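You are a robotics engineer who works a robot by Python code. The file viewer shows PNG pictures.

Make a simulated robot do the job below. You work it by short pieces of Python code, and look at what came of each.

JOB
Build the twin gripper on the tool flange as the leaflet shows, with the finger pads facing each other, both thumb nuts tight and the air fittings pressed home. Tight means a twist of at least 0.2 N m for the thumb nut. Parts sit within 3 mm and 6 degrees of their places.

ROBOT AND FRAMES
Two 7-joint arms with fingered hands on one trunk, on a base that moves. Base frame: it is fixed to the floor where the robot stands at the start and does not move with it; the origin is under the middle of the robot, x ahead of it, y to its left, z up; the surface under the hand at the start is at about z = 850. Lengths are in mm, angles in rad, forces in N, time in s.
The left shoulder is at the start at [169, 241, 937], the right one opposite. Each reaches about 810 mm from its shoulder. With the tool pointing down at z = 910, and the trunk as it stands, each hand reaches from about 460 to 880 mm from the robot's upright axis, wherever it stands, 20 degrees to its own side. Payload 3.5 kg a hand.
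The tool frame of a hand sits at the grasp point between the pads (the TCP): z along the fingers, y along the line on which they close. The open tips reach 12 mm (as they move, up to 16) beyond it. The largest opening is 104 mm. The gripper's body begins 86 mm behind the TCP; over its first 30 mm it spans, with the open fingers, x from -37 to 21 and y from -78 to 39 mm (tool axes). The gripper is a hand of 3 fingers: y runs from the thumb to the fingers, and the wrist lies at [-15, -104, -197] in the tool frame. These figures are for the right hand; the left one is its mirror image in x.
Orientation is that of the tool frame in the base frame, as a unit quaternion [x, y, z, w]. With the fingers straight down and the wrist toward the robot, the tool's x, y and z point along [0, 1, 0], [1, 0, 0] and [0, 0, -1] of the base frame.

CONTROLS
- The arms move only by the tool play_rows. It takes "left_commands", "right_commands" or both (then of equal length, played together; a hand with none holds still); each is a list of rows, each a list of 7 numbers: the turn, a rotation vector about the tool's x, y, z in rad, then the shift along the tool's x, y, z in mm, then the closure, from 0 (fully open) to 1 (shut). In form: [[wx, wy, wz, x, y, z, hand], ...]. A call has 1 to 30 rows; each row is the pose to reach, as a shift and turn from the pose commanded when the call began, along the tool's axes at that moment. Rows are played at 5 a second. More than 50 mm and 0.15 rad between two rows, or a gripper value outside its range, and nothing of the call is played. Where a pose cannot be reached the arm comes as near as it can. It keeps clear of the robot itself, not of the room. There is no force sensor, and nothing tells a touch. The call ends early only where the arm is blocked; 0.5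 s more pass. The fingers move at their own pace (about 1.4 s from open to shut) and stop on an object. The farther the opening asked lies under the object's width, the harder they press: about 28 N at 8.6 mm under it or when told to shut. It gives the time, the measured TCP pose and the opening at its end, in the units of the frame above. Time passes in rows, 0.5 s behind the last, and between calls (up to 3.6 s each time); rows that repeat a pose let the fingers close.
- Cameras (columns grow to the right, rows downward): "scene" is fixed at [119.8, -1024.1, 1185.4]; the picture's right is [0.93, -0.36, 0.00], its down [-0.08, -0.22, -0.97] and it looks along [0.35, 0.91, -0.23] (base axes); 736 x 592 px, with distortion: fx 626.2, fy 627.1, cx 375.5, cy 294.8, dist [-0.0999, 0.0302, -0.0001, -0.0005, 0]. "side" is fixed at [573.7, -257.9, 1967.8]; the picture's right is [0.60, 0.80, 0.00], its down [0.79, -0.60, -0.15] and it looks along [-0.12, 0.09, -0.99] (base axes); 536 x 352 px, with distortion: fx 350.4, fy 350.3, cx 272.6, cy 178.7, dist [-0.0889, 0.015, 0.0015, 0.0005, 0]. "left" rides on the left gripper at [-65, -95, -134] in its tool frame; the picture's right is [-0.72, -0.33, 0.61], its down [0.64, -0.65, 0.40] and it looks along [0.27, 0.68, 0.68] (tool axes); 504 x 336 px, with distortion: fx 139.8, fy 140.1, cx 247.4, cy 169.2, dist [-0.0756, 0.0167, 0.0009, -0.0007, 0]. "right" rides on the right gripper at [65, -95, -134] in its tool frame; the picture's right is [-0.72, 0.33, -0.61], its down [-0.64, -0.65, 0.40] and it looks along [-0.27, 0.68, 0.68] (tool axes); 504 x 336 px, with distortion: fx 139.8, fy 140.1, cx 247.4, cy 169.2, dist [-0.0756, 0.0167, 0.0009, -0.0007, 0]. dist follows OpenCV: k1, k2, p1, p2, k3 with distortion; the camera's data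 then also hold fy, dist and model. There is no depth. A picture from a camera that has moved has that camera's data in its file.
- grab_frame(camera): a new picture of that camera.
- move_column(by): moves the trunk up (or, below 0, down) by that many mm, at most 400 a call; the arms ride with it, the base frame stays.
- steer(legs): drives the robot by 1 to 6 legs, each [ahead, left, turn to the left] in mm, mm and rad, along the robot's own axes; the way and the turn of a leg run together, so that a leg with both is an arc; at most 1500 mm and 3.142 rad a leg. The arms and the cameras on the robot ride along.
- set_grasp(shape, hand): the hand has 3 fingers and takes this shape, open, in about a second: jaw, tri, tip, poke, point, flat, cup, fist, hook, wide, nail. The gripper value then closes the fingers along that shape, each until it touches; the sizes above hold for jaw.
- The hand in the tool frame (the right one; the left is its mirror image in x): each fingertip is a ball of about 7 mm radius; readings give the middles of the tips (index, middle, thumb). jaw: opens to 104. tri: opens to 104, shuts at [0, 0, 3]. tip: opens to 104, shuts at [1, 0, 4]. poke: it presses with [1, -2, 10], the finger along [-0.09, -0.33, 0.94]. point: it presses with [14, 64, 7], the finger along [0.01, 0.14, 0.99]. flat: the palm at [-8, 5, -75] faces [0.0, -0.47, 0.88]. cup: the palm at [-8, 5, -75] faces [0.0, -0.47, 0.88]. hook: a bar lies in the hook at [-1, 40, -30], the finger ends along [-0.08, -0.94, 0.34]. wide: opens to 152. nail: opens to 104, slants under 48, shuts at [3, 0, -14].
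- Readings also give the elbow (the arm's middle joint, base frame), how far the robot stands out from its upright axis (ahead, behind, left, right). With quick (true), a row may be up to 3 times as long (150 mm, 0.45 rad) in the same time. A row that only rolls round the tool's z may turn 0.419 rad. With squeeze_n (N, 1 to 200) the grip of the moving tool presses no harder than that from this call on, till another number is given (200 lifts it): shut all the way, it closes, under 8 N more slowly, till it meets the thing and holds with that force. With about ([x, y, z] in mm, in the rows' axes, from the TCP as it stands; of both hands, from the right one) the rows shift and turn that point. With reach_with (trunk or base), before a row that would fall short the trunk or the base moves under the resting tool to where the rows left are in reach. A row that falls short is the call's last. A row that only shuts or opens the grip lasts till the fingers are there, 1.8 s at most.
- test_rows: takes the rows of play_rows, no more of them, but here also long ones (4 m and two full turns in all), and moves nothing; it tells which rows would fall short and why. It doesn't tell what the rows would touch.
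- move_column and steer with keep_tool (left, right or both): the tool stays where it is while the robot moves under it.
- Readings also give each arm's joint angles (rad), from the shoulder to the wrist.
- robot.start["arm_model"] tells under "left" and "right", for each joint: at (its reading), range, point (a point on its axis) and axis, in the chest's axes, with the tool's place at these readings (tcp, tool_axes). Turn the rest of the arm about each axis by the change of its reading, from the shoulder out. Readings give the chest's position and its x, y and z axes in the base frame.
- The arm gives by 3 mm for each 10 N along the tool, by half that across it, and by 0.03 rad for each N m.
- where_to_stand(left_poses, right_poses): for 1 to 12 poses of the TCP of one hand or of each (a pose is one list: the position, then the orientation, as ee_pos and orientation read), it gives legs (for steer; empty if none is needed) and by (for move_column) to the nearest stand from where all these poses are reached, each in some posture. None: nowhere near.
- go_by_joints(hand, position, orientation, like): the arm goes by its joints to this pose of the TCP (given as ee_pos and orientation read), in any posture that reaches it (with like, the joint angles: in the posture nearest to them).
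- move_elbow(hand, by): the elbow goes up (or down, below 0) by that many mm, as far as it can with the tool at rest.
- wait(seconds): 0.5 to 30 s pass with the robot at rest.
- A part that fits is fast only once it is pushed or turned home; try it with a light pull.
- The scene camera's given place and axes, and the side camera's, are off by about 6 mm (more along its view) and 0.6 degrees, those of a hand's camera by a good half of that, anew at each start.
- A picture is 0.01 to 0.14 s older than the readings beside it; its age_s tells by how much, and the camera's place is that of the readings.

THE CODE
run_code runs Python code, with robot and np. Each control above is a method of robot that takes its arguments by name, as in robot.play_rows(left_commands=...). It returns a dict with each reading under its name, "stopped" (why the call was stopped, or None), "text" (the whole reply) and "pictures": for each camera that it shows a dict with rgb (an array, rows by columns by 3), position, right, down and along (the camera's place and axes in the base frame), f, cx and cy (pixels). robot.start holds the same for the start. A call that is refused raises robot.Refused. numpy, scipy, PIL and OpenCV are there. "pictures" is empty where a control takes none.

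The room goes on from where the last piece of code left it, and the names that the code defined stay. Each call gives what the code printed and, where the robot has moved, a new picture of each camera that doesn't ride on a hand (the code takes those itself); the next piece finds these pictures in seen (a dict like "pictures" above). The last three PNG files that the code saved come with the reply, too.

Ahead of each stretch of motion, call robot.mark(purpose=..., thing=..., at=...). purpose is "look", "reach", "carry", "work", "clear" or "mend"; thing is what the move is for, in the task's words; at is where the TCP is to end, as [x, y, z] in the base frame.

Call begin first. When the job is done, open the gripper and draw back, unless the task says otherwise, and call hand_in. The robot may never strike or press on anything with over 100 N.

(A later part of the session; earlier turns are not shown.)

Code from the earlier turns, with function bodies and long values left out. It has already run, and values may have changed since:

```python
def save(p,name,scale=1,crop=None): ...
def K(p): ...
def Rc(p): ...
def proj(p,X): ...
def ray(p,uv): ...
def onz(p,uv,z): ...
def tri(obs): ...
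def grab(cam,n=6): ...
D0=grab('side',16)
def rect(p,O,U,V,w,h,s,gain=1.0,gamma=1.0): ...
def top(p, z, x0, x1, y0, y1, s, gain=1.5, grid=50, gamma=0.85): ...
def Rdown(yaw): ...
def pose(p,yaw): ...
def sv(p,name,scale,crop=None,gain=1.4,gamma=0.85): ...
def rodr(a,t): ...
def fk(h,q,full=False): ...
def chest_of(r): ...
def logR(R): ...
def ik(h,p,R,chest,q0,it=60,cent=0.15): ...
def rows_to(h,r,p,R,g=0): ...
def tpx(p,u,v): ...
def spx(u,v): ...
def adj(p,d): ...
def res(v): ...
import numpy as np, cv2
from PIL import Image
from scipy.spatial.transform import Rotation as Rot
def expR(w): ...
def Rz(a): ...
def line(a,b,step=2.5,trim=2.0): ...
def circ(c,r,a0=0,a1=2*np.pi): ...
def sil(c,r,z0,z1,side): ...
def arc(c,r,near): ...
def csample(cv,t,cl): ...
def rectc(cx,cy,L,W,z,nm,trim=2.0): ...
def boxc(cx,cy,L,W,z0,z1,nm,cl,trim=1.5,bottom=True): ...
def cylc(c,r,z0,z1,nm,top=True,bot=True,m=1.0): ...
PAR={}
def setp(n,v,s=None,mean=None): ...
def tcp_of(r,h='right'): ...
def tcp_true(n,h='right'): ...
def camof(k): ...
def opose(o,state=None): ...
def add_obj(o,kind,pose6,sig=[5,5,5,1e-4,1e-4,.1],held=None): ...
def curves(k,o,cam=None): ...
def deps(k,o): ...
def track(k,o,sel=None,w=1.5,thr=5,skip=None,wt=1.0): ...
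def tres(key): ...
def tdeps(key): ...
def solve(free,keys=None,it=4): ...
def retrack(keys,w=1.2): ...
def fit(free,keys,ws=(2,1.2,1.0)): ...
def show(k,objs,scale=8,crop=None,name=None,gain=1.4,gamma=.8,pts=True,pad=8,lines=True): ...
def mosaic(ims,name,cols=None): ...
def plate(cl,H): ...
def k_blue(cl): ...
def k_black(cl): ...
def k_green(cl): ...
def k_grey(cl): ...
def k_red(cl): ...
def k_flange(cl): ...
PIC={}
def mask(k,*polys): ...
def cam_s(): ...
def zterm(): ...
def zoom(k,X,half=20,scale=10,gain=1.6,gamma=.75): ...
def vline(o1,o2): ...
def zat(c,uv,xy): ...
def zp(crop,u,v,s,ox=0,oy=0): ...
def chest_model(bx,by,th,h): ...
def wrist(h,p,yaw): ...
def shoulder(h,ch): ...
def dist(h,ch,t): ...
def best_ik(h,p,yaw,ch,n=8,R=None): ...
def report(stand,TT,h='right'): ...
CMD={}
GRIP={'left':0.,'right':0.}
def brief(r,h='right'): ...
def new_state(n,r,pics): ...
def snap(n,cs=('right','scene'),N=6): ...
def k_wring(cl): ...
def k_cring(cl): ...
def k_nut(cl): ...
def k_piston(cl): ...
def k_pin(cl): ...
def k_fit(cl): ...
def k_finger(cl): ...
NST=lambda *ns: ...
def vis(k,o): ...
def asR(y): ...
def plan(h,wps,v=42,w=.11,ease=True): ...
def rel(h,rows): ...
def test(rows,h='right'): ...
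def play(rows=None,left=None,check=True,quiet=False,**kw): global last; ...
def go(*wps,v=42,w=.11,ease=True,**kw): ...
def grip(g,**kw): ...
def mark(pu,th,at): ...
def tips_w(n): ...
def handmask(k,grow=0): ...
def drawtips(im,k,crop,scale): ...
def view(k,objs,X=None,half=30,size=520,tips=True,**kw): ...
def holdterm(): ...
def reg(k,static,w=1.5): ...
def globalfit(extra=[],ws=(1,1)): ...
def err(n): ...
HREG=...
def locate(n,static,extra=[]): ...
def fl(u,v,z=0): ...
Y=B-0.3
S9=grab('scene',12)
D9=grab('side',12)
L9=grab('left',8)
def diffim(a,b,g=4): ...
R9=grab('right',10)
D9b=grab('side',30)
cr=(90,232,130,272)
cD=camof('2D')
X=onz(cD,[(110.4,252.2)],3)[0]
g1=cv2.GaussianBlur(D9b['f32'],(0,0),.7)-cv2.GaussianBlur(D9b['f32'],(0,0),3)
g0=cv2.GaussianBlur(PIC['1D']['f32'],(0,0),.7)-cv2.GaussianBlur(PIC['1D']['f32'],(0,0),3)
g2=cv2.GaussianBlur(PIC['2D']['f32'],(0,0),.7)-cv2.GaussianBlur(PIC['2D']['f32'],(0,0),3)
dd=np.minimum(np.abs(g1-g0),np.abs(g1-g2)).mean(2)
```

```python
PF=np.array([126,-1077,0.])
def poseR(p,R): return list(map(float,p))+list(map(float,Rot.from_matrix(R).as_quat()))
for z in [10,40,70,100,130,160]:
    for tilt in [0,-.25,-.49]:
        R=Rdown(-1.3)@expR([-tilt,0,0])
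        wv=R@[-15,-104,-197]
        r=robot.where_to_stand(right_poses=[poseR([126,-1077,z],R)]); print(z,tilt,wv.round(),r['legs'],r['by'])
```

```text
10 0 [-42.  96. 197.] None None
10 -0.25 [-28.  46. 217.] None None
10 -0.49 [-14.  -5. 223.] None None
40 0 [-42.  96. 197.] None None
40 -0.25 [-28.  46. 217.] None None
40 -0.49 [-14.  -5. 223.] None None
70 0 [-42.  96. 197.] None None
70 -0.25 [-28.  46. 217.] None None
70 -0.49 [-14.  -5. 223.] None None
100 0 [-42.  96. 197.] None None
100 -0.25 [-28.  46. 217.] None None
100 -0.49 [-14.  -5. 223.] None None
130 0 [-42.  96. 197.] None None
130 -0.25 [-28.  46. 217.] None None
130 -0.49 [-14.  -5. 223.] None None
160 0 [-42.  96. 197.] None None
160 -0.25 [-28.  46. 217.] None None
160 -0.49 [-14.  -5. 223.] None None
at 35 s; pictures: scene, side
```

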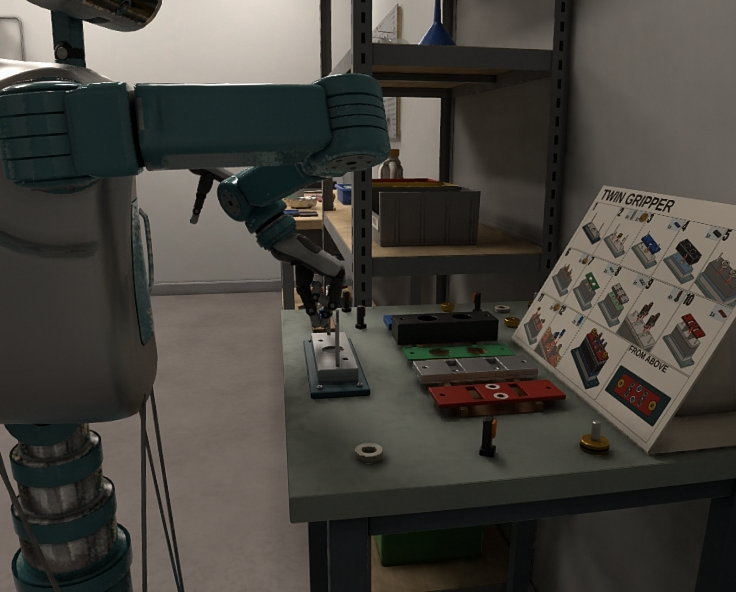

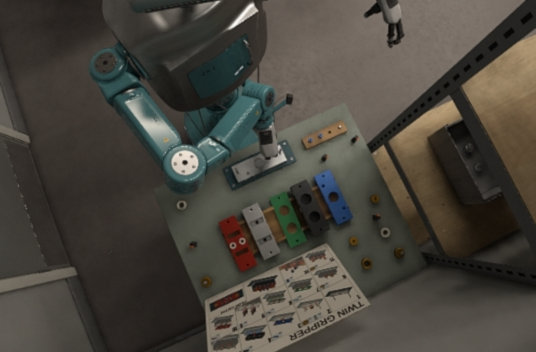

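```python
def t1(p,R,h='right'):
    return robot.test_rows(**{h+'_commands':rel(h,[(np.array(p,float),R,1.0)])})['text'].split('\n')[0]
for z in [10,60,100,120,140,170,200,250]:
    for xy in [(170,-370),(220,-400)]:
        R=Rdown(0.3)@expR([.49,0,0]); p=[xy[0],xy[1],z]
        print(z,xy,t1(p,R)[30:260],'|',robot.where_to_stand(right_poses=[poseR(p,R)])['text'].replace('\n',' '))
```

```text
10 (170, -370) ow 1 (row 1: the arm is stretched; short by 439.0 mm and 0.419 rad; no clear posture reaches the last pose from here; with reach_with the robot looks for a place from which the rows are in reach) | legs: None by: None
10 (220, -400) ow 1 (row 1: the arm is stretched; short by 447.0 mm and 0.436 rad; no clear posture reaches the last pose from here; with reach_with the robot looks for a place from which the rows are in reach) | legs: None by: None
60 (170, -370) ow 1 (row 1: the arm is stretched; short by 385.0 mm and 0.401 rad; no clear posture reaches the last pose from here; with reach_with the robot looks for a place from which the rows are in reach) | legs: None by: None
60 (220, -400) ow 1 (row 1: the arm is stretched; short by 393.0 mm and 0.419 rad; no clear posture reaches the last pose from here; with reach_with the robot looks for a place from which the rows are in reach) | legs: None by: None
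100 (170, -370) ow 1 (row 1: the arm is stretched; short by 340.0 mm and 0.367 rad; no clear posture reaches the last pose from here; with reach_with the robot looks for a place from which the rows are in reach) | legs: None by: None
100 (220, -400) ow 1 (row 1: the arm is stretched; short by 350.0 mm and 0.384 rad; no clear posture reaches the last pose from here; with reach_with the robot looks for a place from which the rows are in reach) | legs: None by: None
120 (170, -370) ow 1 (row 1: the arm is stretched; short by 319.0 mm and 0.349 rad; no clear posture reaches the last pose from here; with reach_with the robot looks for a place from which the rows are in reach) | legs: None by: None
120 (220, -400) ow 1 (row 1: the arm is stretched; short by 328.0 mm and 0.367 rad; no clear posture reaches the last pose from here; with reach_with the robot looks for a place from which the rows are in reach) | legs: None by: None
140 (170, -370) ow 1 (row 1: the arm is stretched; short by 296.0 mm and 0.332 rad; the last pose is in reach with the trunk moved by -250.0 mm; with reach_with the robot looks for a place from which the rows are in reach) | legs: None by: None
140 (220, -400) ow 1 (row 1: the arm is stretched; short by 307.0 mm and 0.349 rad; the last pose is in reach with the trunk moved by -250.0 mm; with reach_with the robot looks for a place from which the rows are in reach) | legs: None by: None
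170 (170, -370) ow 1 (row 1: the arm is stretched; short by 263.0 mm and 0.314 rad; the last pose is in reach with the trunk moved by -250.0 mm; with reach_with the robot looks for a place from which the rows are in reach) | legs: None by: None
170 (220, -400) ow 1 (row 1: the arm is stretched; short by 274.0 mm and 0.332 rad; the last pose is in reach with the trunk moved by -250.0 mm; with reach_with the robot looks for a place from which the rows are in reach) | legs: None by: None
200 (170, -370) ow 1 (row 1: the arm is stretched; short by 231.0 mm and 0.279 rad; the last pose is in reach with the trunk moved by -250.0 mm; with reach_with the robot looks for a place from which the rows are in reach) | legs: None by: None
200 (220, -400) ow 1 (row 1: the arm is stretched; short by 242.0 mm and 0.297 rad; the last pose is in reach with the trunk moved by -250.0 mm; with reach_with the robot looks for a place from which the rows are in reach) | legs: None by: None
250 (170, -370) ow 1 (row 1: the arm is stretched; short by 175.0 mm and 0.227 rad; the last pose is in reach with the trunk moved by -200.0 mm; with reach_with the robot looks for a place from which the rows are in reach) | legs: [] by: -200.0
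250 (220, -400) ow 1 (row 1: the arm is stretched; short by 188.0 mm and 0.244 rad; the last pose is in reach with the trunk moved by -200.0 mm; with reach_with the robot looks for a place from which the rows are in reach) | legs: [] by: -200.0
at 35 s; pictures: scene, side
```

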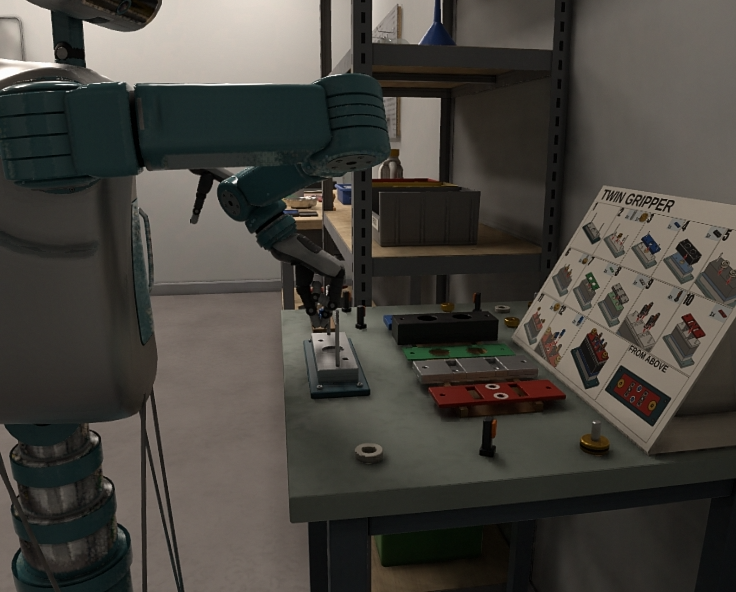

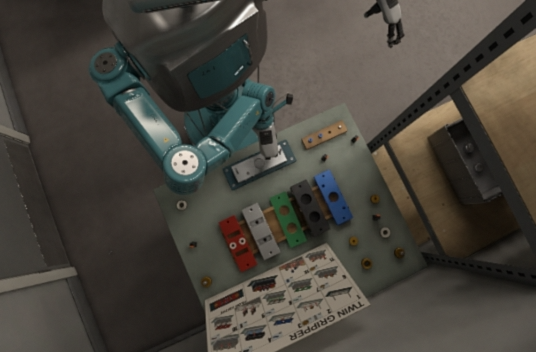

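```python
locate('9',{'flange':dict(sel='t|Bt|sLs'),'holder':dict(sel='t'),'blue':dict(sel='t|c|h|d'),'black':dict(sel='t|c|b'),'green':dict(sel='t|c')})
pp=PAR['o:pinL'][:3].copy(); c=CMD['right'][0]
mark('reach','dowel pin',pp)
go((c+[0,-2,75],Y,None,25),([410,-40,992],-0.1),([pp[0],pp[1]-20,955],0.3),v=40)
last=robot.set_grasp(shape='tri',hand='right'); GRIP['right']=0.; brief(last)
go(([pp[0],pp[1]-5,930],0.3,0.86,8),([pp[0],pp[1],905],0.3,None,8),squeeze_n=5); snap('10')
mosaic([view('10R',[],half=35,size=750),view('10S',[],half=30,size=750)],'a.png')
```

```text
true 9 [ 381.59 -122.98  910.89] true-cmd [0.75 1.22 0.66] [ 0.001 -0.002  0.001] n [ 0.47 -1.01 -0.5 ] sd [0.06 0.07 0.15]
t=38.4 stop=None pos=[445.6  92.9 956.2] yaw=0.299 tilt=[0.001 0.002] gap=0.1 tips=[[1.5, 4.4, 4.0], [-9.3, -1.2, -58.3], [-1.2, -6.1, 2.7]]
  q=[1.639, -0.269, -1.639, 1.337, 0.881, -1.361, 1.4] elbow=[333.3, -229.7, 1173.1] chest=[29.7, -98.6, 1195.7] base=[-18.1, -97.9, -0.001]
  read-cmd=[-0.1  2.   1.2] rot=[ 0.002 -0.001 -0.001]
  TEXT: right joints allow a turn about the tool's z of: [0.349, -1.745]
t=39.3 stop=None pos=[445.6  93.  956.2] yaw=0.301 tilt=[0.001 0.002] gap=96.1 tips=[[7.1, 55.1, 3.9], [-8.7, 55.1, 4.6], [0.3, -54.0, 3.7]]
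  q=[1.639, -0.271, -1.639, 1.335, 0.881, -1.361, 1.398] elbow=[333.3, -229.7, 1173.1] chest=[29.7, -98.6, 1195.7] base=[-18.1, -97.9, -0.001]
  read-cmd=[-0.1  2.1  1.2] rot=[ 0.002 -0.001  0.001]
t=41.5 stop=None pos=[444.7 112.  906.1] yaw=0.301 tilt=[0. 0.] gap=12.9 tips=[[9.0, 14.3, 4.5], [-8.9, 13.9, 4.4], [-0.5, -15.2, 3.2]]
  q=[1.457, -0.347, -1.621, 1.183, 0.712, -1.33, 1.339] elbow=[312.4, -211.6, 1125.4] chest=[28.3, -99.5, 1195.9] base=[-18.1, -97.9, -0.001]
  read-cmd=[-1.   1.1  1.1] rot=[0.    0.    0.001]
  TEXT: right joints allow a turn about the tool's z of: [0.175, -1.571]
state 10 est-cmd [-1.13  1.18  1.17] [-0.    -0.001 -0.   ]
at 41 s; pictures: scene, side, a.png
```

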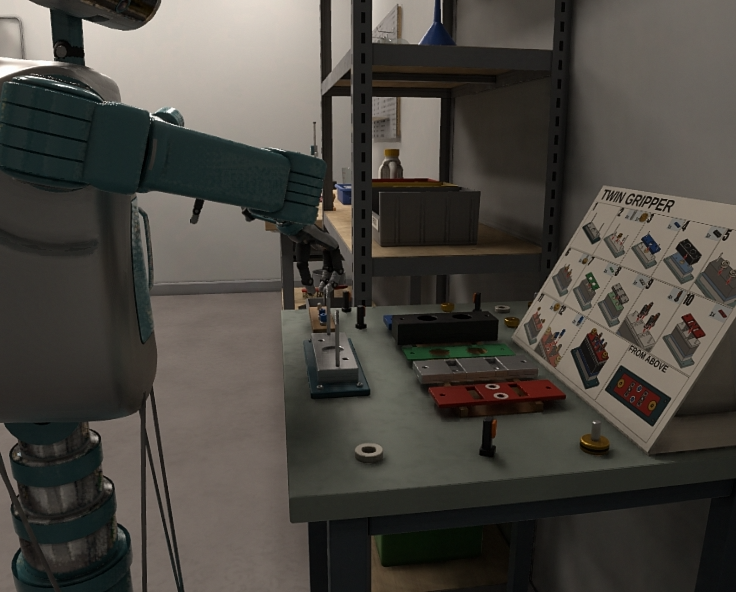

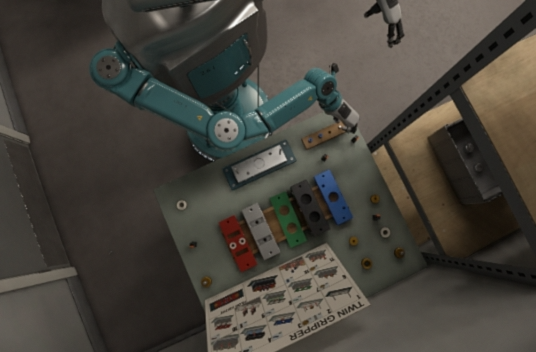

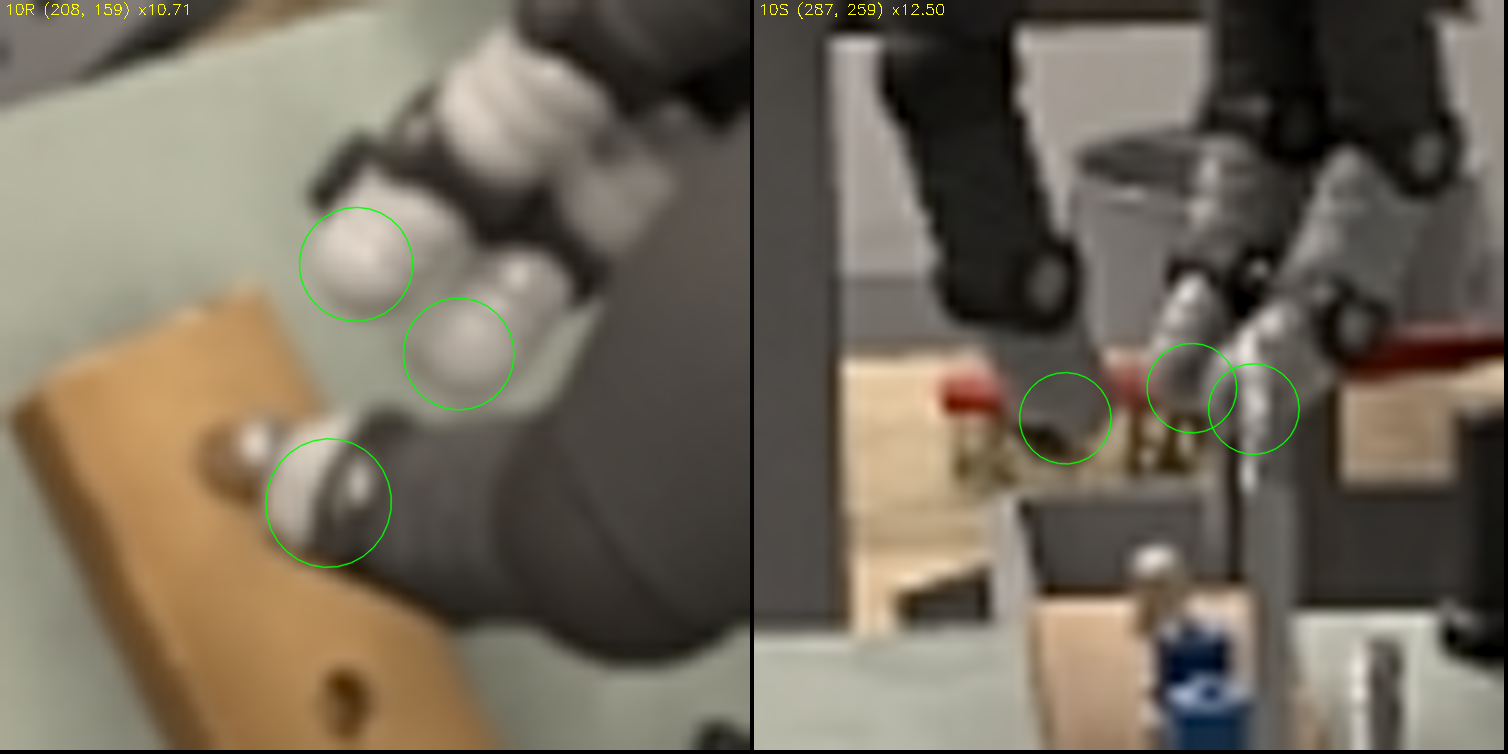

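```python
locate('10',HREG)
c10=camof('10R'); print('pinL pred',proj(c10,PAR['o:pinL'][:3]),'seen ~',zp((208,159),262,441,10.714),PAR['o:pinL'])
e=err('10'); e[2]=0.6; tg=pp-Rdown(.3)@[0,2.2,0]-e; tg[2]=876.1-e[2]; print(tg)
go((tg+[0,0,14],.3,None,8),(tg+[0,0,4],.3,None,6),(tg,.3,None,4),ease=False); snap('11'); locate('11',HREG)
print('pin in tool',tcp_true('11')[1].T@(pp-tcp_true('11')[0]))
mosaic([view('11R',['holder'],half=25,size=750,pts=False),view('11S',[],half=25,size=750)],'a.png')
```

```text
true 10 [445.17 110.99 905.88] true-cmd [-0.55  0.1   0.88] [ 0.001 -0.001 -0.001] n [ 0.59 -1.08 -0.29] sd [0.13 0.16 0.21]
pinL pred [[232.457 199.957]] seen ~ [232.001 199.708] [445.721 110.891 878.516   0.      0.      0.   ]
[444.167 110.14  875.5  ]
t=42.8 stop=None pos=[444.4 111.4 876.4] yaw=0.299 tilt=[-0.     0.003] gap=14.0 tips=[[9.0, 14.3, 4.5], [-8.9, 13.9, 4.4], [-0.5, -15.2, 3.2]]
  q=[1.36, -0.349, -1.609, 1.152, 0.616, -1.312, 1.318] elbow=[305.9, -210.4, 1099.8] chest=[28.3, -99.5, 1195.6] base=[-18.1, -97.9, -0.001]
  read-cmd=[0.2 1.3 0.9] rot=[ 0.003  0.    -0.001]
  TEXT: right joints allow a turn about the tool's z of: [0.0, -1.396]
state 11 est-cmd [-0.38  1.07  1.16] [ 0.    -0.    -0.001]
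true 11 [443.6  110.18 876.59] true-cmd [-0.57  0.05  1.09] [ 0.002 -0.    -0.002] n [-0.18 -1.02 -0.06] sd [0.14 0.17 0.2 ]
pin in tool [ 0.055  2.236 -1.92 ]
at 43 s; pictures: scene, side, a.png
```

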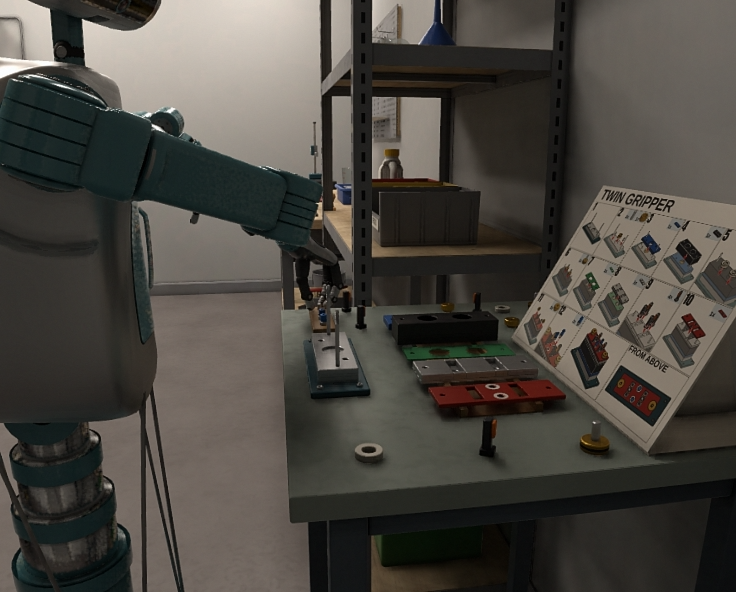

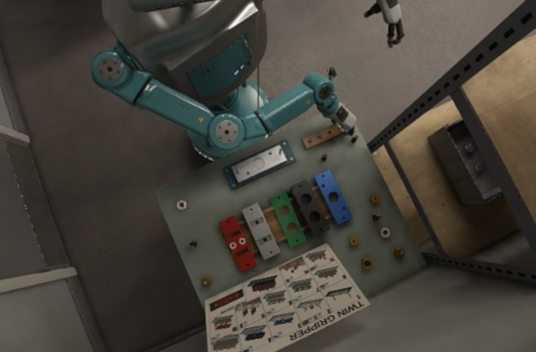

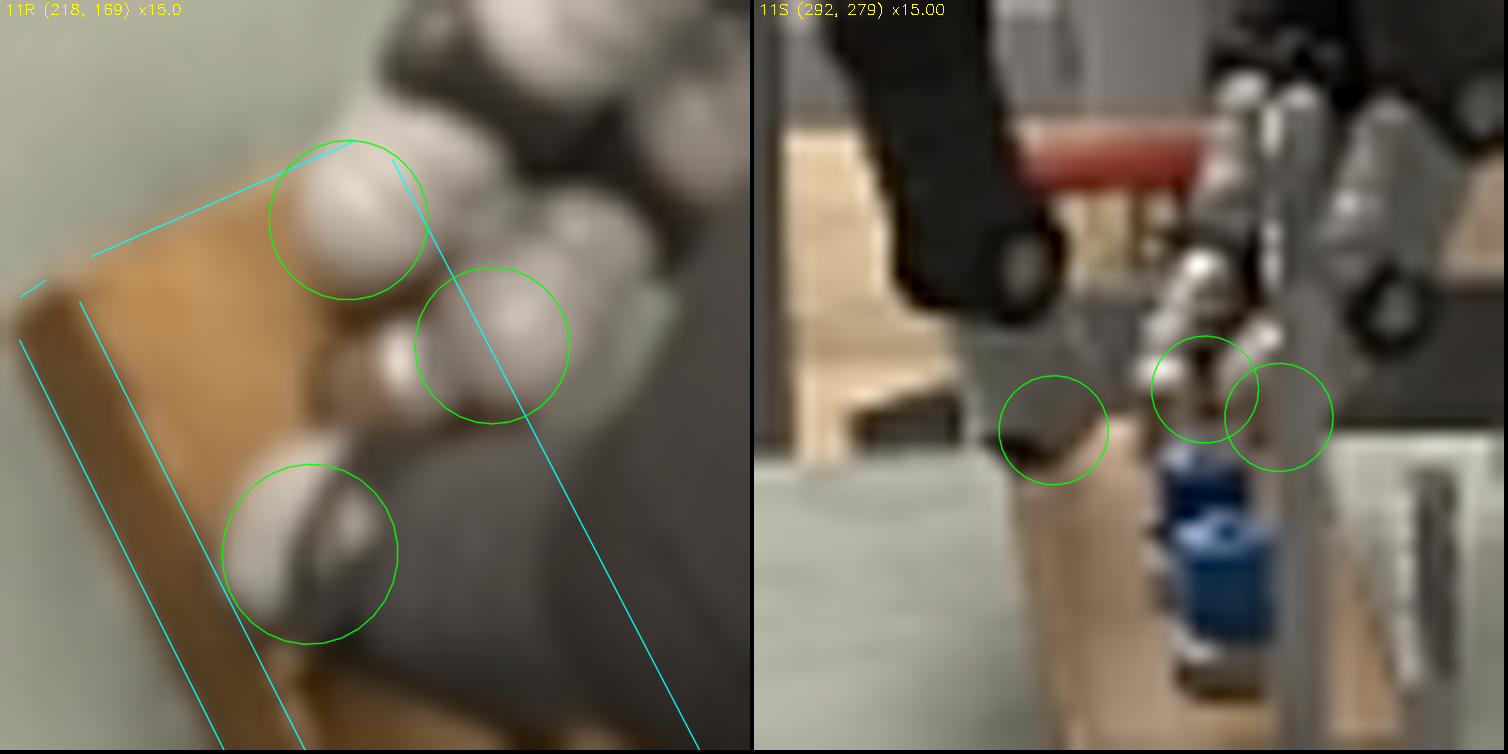

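```python
AL=0.13
def Rt(yaw,al=None): return Rdown(yaw)@expR([-(AL if al is None else al),0,0])
p0,R0_=CMD['right']; piv=np.array([0,6,7.]); R1=Rt(.3); p1=p0+R0_@piv-R1@piv
go((p1,R1),w=.07,ease=False,quiet=True)
grip(1.0,squeeze_n=4); snap('12'); locate('12',HREG)
go((p1+[0,0,6],R1,None,3),ease=False); snap('13'); locate('13',HREG)
mosaic([view(k,[],half=22,size=600,tips=False) for k in ['12R','12S','13R','13S']],'a.png',2)
```

```text
t=45.2 stop=None pos=[441.7 110.5 876.6] yaw=0.300 tilt=[0.127 0.038] gap=0.0 tips=[[8.7, 4.2, 3.3], [-9.0, 1.5, 2.7], [0.0, -4.8, 1.7]]
  q=[1.326, -0.314, -1.653, 1.265, 0.443, -1.335, 1.426] elbow=[304.7, -218.6, 1087.8] chest=[29.8, -97.8, 1196.0] base=[-18.1, -97.9, -0.001]
  read-cmd=[-1.6  0.6  1.9] rot=[-0.001 -0.003  0.   ]
  TEXT: right joints allow a turn about the tool's z of: [0.175, -1.745]
state 12 est-cmd [-1.53  0.4   1.7 ] [-0.002 -0.003 -0.   ]
true 12 [443.26 109.95 876.79] true-cmd [-0.09  0.06  2.12] [ 0.    -0.003 -0.   ] n [ 1.44 -0.34  0.43] sd [0.15 0.15 0.18]
t=46.0 stop=None pos=[443.8 111.9 881.9] yaw=0.300 tilt=[0.127 0.038] gap=0.0 tips=[[8.4, 1.4, 3.0], [-9.0, 1.5, 2.7], [-0.4, -3.3, 1.4]]
  q=[1.29, -0.309, -1.597, 1.274, 0.401, -1.365, 1.379] elbow=[304.6, -217.5, 1081.1] chest=[29.9, -97.6, 1196.2] base=[-18.1, -97.9, -0.001]
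  read-cmd=[0.5 2.  1.2] rot=[-0.001 -0.003  0.   ]
  TEXT: right joints allow a turn about the tool's z of: [0.175, -1.745]
state 13 est-cmd [-0.43  1.1   1.1 ] [-0.002 -0.003 -0.001]
true 13 [443.47 110.04 882.21] true-cmd [0.13 0.15 1.54] [-0.    -0.002 -0.002] n [ 0.56 -0.95  0.45] sd [0.15 0.15 0.18]
at 46 s; pictures: scene, side, a.png
```

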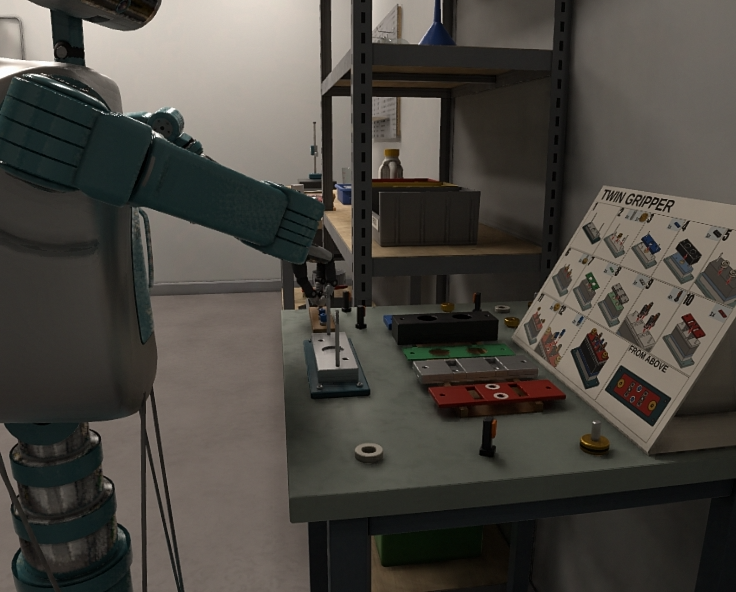

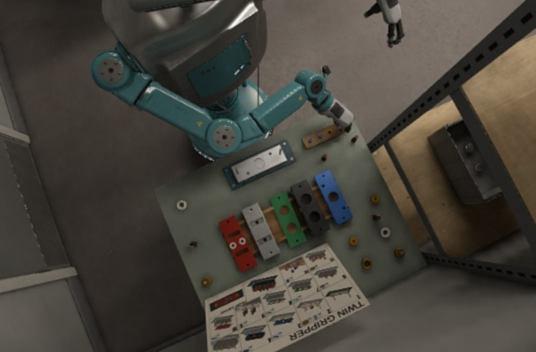

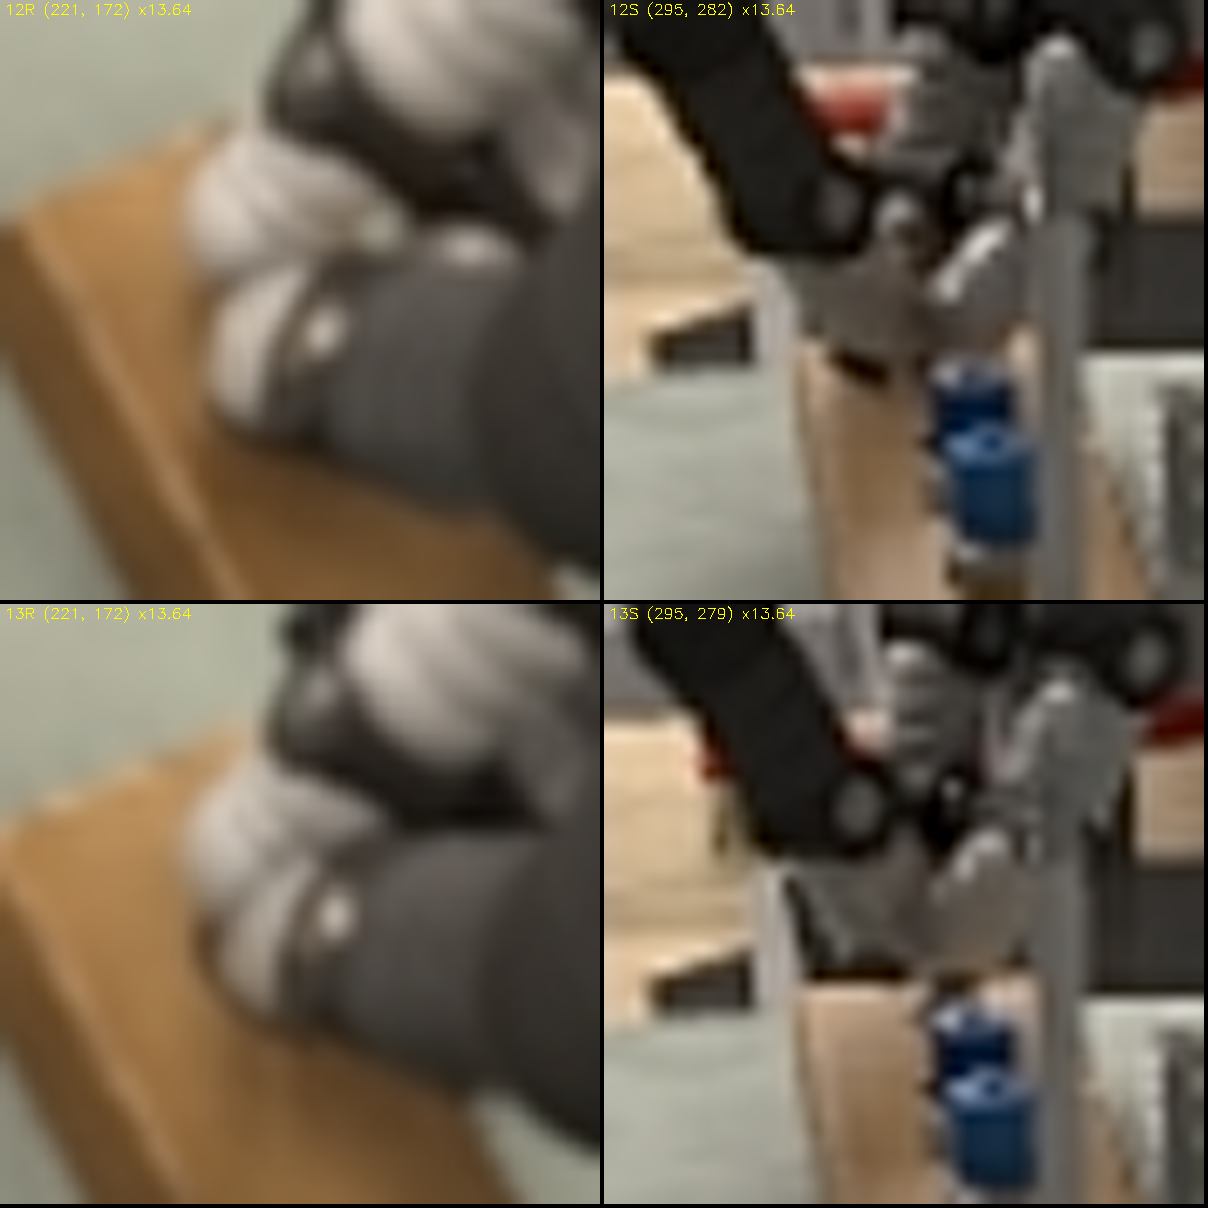

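```python
mark('mend','dowel pin',pp)
grip(0.80,quiet=True)
go((pp+[-3,-1,48],0.25,None,20),ease=False,quiet=True)
last=robot.set_grasp(shape='nail',hand='right'); GRIP['right']=0.; brief(last)
grip(0.84); snap('14'); locate('14',HREG)
mosaic([view('14R',['pinL','holder'],half=45,size=750,pts=False),view('14S',[],half=35,size=750,tips=False)],'a.png')
```

```text
t=49.2 stop=None pos=[441.9 111.1 927.2] yaw=0.254 tilt=[ 0.004 -0.005] gap=95.1 tips=[[1.1, 55.4, 2.7], [-9.2, -4.9, -43.0], [0.2, -57.5, 2.0]]
  q=[1.408, -0.36, -1.491, 1.208, 0.618, -1.463, 1.3] elbow=[309.6, -207.7, 1111.4] chest=[29.0, -99.1, 1195.3] base=[-18.1, -97.9, -0.001]
  read-cmd=[-0.8  1.2  0.7] rot=[-0.005 -0.004  0.004]
t=51.7 stop=None pos=[441.9 111.2 927.2] yaw=0.254 tilt=[ 0.004 -0.005] gap=17.4 tips=[[3.0, 14.9, -13.7], [-8.9, -4.3, -47.4], [2.2, -16.6, -14.3]]
  q=[1.408, -0.36, -1.491, 1.208, 0.618, -1.463, 1.3] elbow=[309.6, -207.7, 1111.4] chest=[29.0, -99.1, 1195.3] base=[-18.1, -97.9, -0.001]
  read-cmd=[-0.8  1.3  0.7] rot=[-0.005 -0.004  0.004]
  TEXT: right joints allow a turn about the tool's z of: [0.0, -1.571]
state 14 est-cmd [-0.43  0.73  0.79] [-0.005 -0.004  0.003]
true 14 [442.83 109.77 927.26] true-cmd [ 0.1  -0.12  0.74] [-0.004 -0.004  0.003] n [ 0.54 -0.85 -0.05] sd [0.13 0.16 0.22]
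at 52 s; pictures: scene, side, a.png
```

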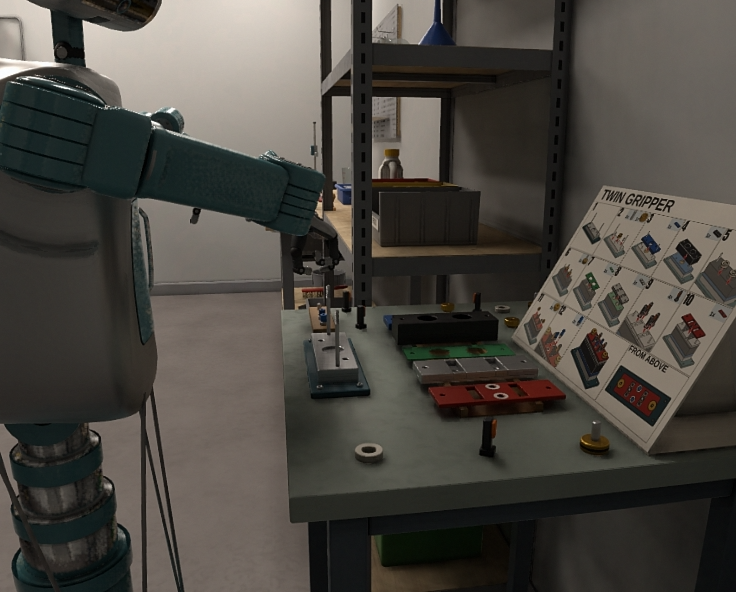

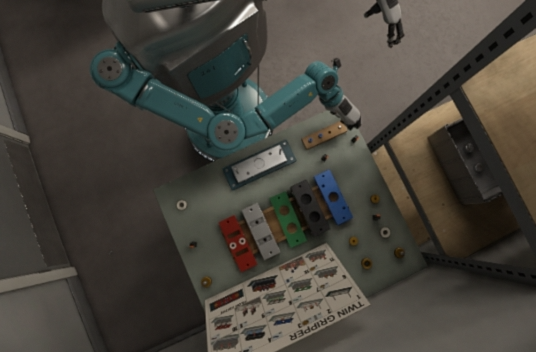

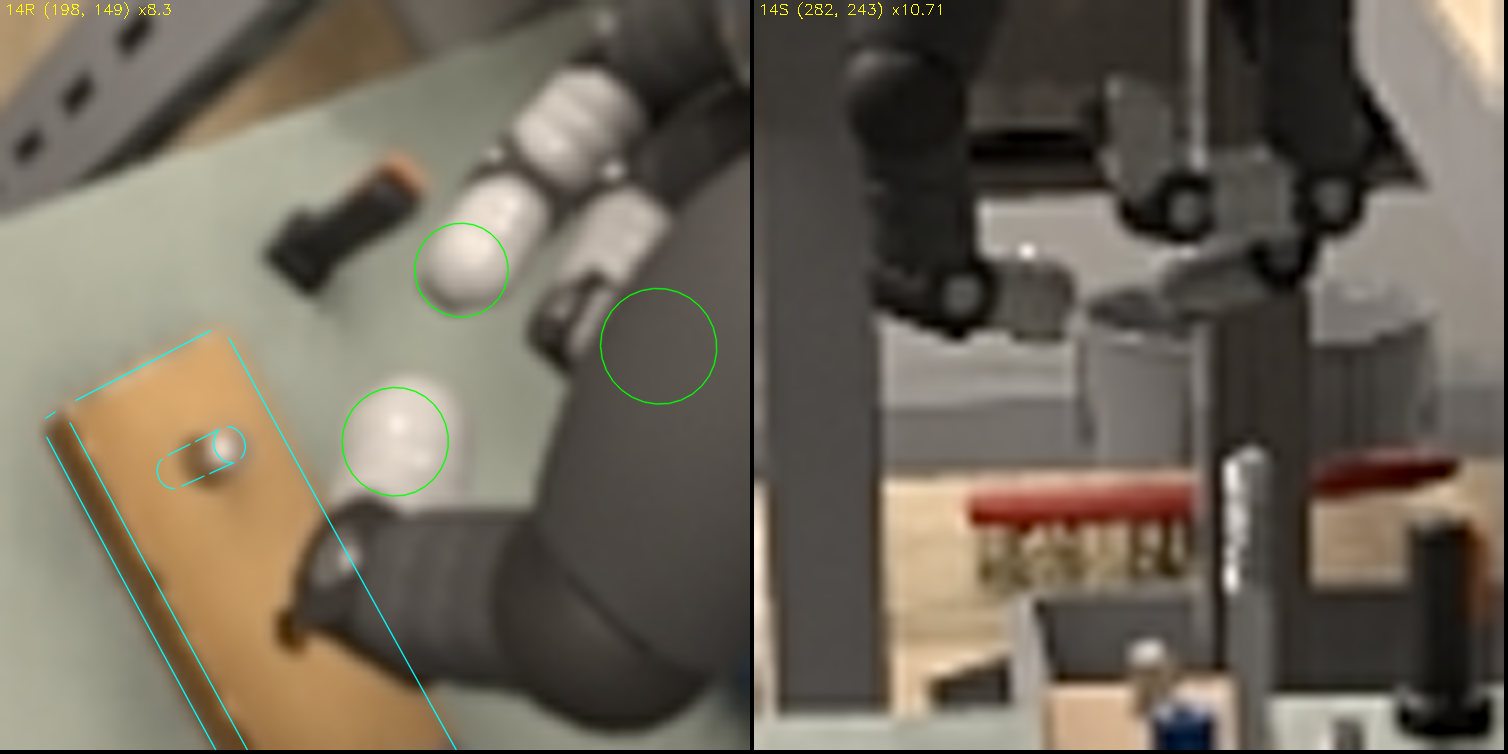

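```python
NY=0.2; NP=np.array([2.6,-0.5,0]); e=np.array([0.0,0.0,0.9]); tg=pp-Rdown(NY)@NP-e; tg[2]=859.6-e[2]
go((tg+[0,0,26],NY,None,16),(tg+[0,0,5],NY,None,8),(tg,NY,None,3),ease=False); snap('15'); locate('15',HREG)
print('pin in tool',tcp_true('15')[1].T@(pp-tcp_true('15')[0]))
mosaic([view('15R',['pinL'],X=pp,half=25,size=750,pts=False),view('15S',[],X=pp,half=25,size=750)],'a.png')
```

```text
t=53.5 stop=None pos=[447.8 109.9 859.5] yaw=0.203 tilt=[-0.001 -0.007] gap=17.0 tips=[[2.8, 15.2, -13.3], [-8.9, -4.3, -47.4], [1.9, -16.6, -15.0]]
  q=[1.283, -0.389, -1.573, 1.072, 0.518, -1.358, 1.353] elbow=[293.8, -200.0, 1081.9] chest=[29.0, -99.1, 1195.3] base=[-18.1, -97.9, -0.001]
  read-cmd=[1.1 1.5 0.8] rot=[-0.007  0.001  0.003]
  TEXT: right joints allow a turn about the tool's z of: [0.0, -1.571]
state 15 est-cmd [0.9  0.89 1.64] [-0.006 -0.002  0.002]
true 15 [446.95 108.41 859.91] true-cmd [ 0.22 -0.03  1.21] [-0.004 -0.002  0.   ] n [-0.68 -0.92 -0.44] sd [0.13 0.16 0.17]
pin in tool [  2.602  -0.695 -18.621]
at 53 s; pictures: scene, side, a.png
```

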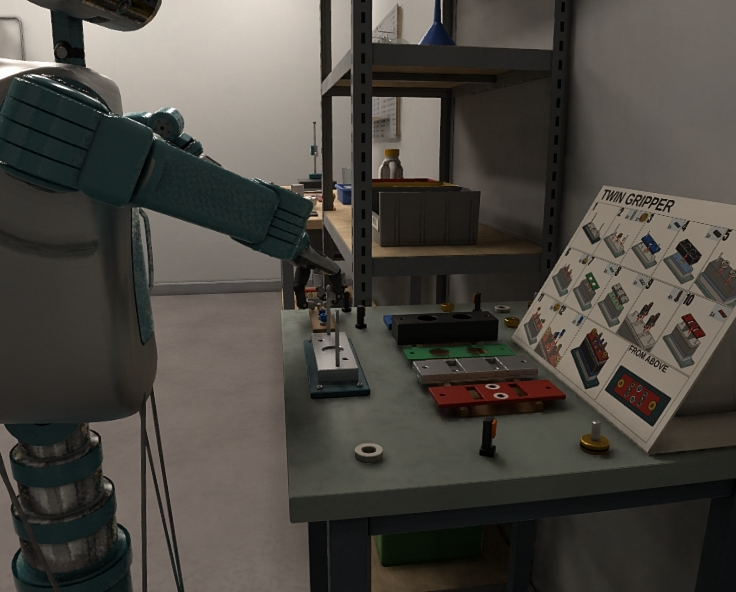

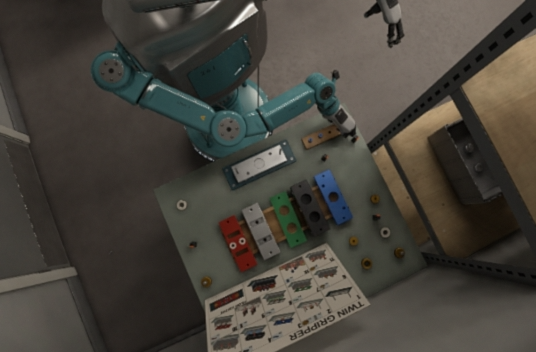

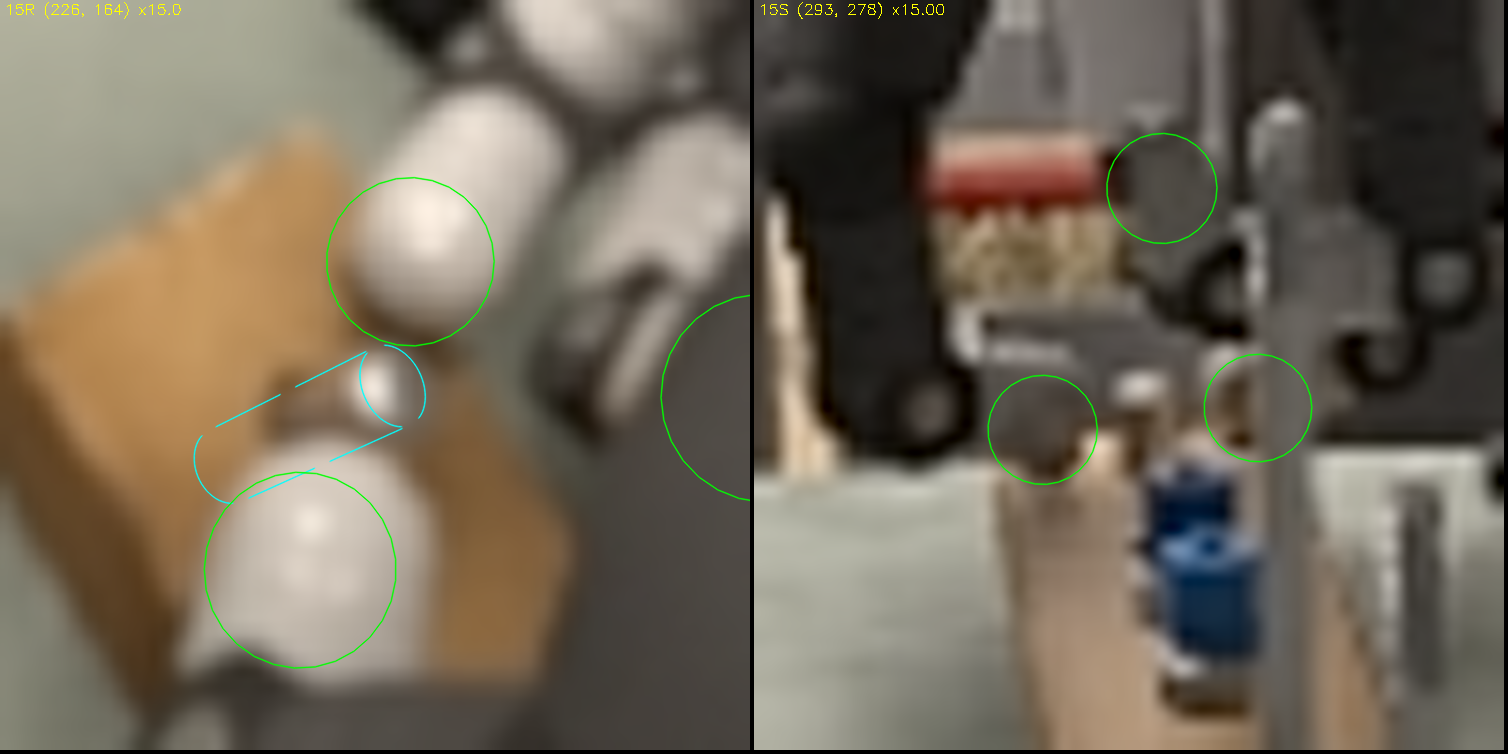

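```python
grip(1.0,squeeze_n=3); snap('16'); 
c=CMD['right'][0]; go((c+[0,0,6.5],NY,None,3),ease=False); snap('17')
last=robot.wait(seconds=4); brief(last); snap('18')
mosaic([view(k,[],half=20,size=520,tips=False,X=tcp_true(k[:-1])[0]+[0,0,12]) for k in ['16R','17R','18R','16S','17S','18S']],'a.png',3)
```

```text
t=54.6 stop=None pos=[448.1 109.8 859.7] yaw=0.203 tilt=[-0.001 -0.007] gap=6.5 tips=[[4.1, 7.7, -14.1], [-8.7, -3.3, -49.4], [2.2, -12.7, -16.5]]
  q=[1.283, -0.387, -1.573, 1.072, 0.518, -1.356, 1.353] elbow=[293.8, -200.0, 1081.9] chest=[29.1, -99.1, 1195.3] base=[-18.1, -97.9, -0.001]
  read-cmd=[1.4 1.4 1. ] rot=[-0.007  0.001  0.003]
  TEXT: right joints allow a turn about the tool's z of: [0.0, -1.571]
state 16 est-cmd [1.18 0.78 1.82] [-0.006 -0.002  0.002]
t=55.5 stop=None pos=[446.2 108.4 866.4] yaw=0.203 tilt=[ 0.002 -0.004] gap=3.2 tips=[[3.9, 7.1, -12.8], [-8.9, -3.2, -52.6], [0.9, -11.3, -16.6]]
  q=[1.306, -0.384, -1.578, 1.091, 0.541, -1.365, 1.361] elbow=[296.1, -199.3, 1088.8] chest=[29.1, -99.1, 1195.3] base=[-18.1, -97.9, -0.001]
  read-cmd=[-0.5 -0.   1.2] rot=[-0.004 -0.002  0.003]
  TEXT: right joints allow a turn about the tool's z of: [0.0, -1.571]
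state 17 est-cmd [-0.59 -0.09  0.99] [-0.004 -0.002  0.001]
t=59.5 stop=None pos=[446.2 108.4 866.4] yaw=0.203 tilt=[ 0.001 -0.006] gap=2.4 tips=[[3.9, 7.1, -12.8], [-8.9, -3.2, -52.6], [2.9, -11.4, -15.5]]
  q=[1.306, -0.384, -1.578, 1.089, 0.541, -1.367, 1.361] elbow=[296.1, -199.3, 1088.8] chest=[29.1, -99.1, 1195.3] base=[-18.1, -97.9, -0.001]
  read-cmd=[-0.5 -0.   1.2] rot=[-0.006 -0.001  0.003]
state 18 est-cmd [-0.57 -0.11  0.99] [-0.005 -0.002  0.001]
at 59 s; pictures: scene, side, a.png
```

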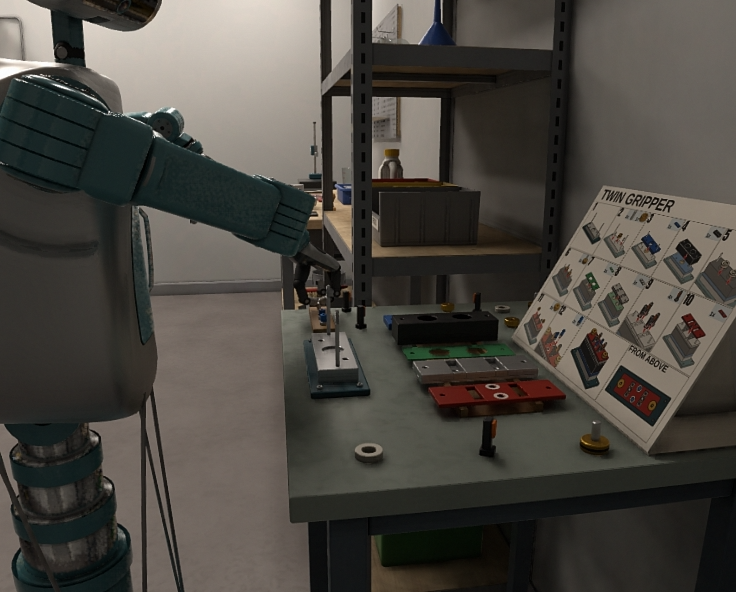

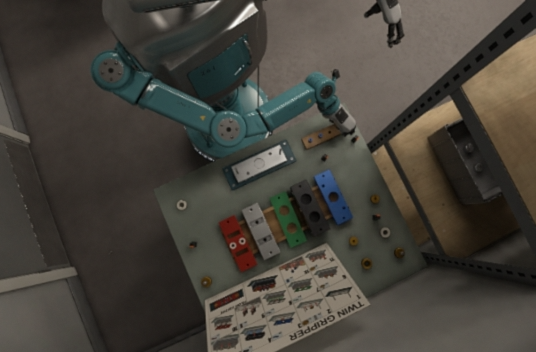

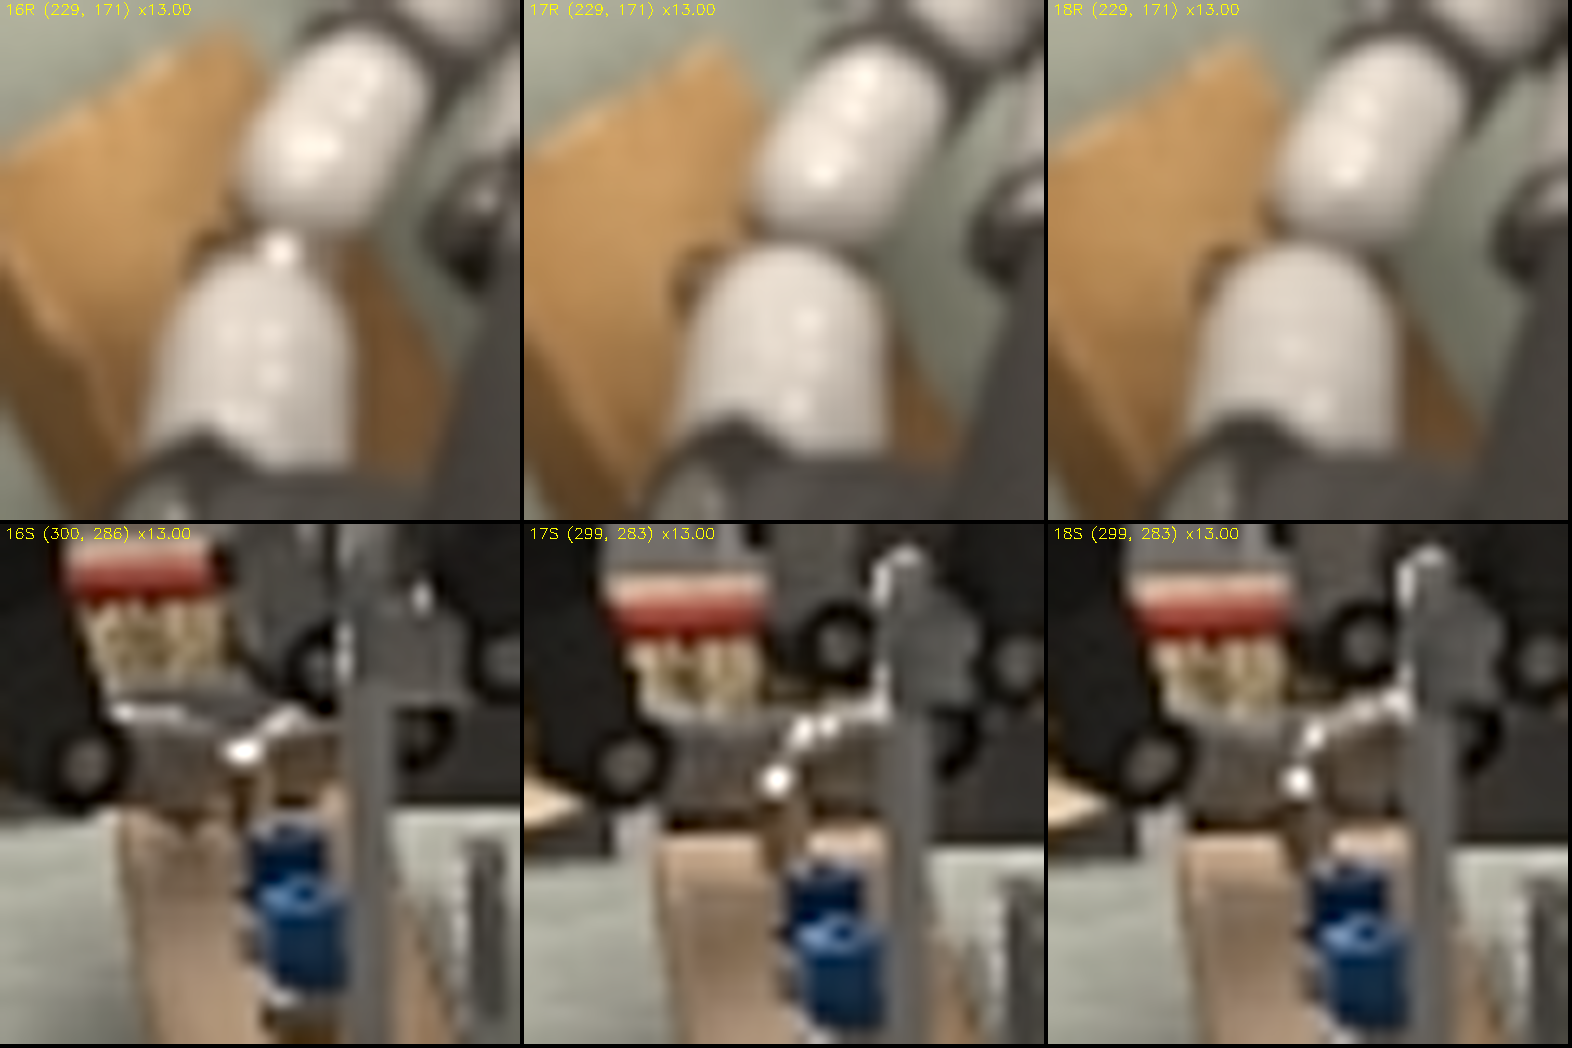

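```python
c=CMD['right'][0]; go((c+[0,0,3.5],NY,None,2),ease=False); snap('19')
mosaic([sv(PIC[k],None,20,(308,290,332,316),1.8) for k in ['15S','18S','19S']]+[view(k,[],half=20,size=484,tips=False,X=tcp_true(k[:-1])[0]+[0,0,12]) for k in ['15R','18R','19R']],'a.png',3)
```

```text
t=60.1 stop=None pos=[445.9 108.9 869.6] yaw=0.203 tilt=[-0.001 -0.004] gap=2.1 tips=[[3.9, 7.1, -12.8], [-8.9, -3.2, -52.6], [2.9, -11.4, -15.5]]
  q=[1.311, -0.384, -1.573, 1.098, 0.545, -1.375, 1.361] elbow=[297.1, -198.7, 1088.7] chest=[29.0, -99.1, 1195.3] base=[-18.1, -97.9, -0.001]
  read-cmd=[-0.8  0.5  0.9] rot=[-0.004  0.001  0.003]
  TEXT: right joints allow a turn about the tool's z of: [0.0, -1.571]
state 19 est-cmd [-0.46  0.28  1.04] [-0.006 -0.001  0.001]
at 60 s; pictures: scene, side, a.png
```

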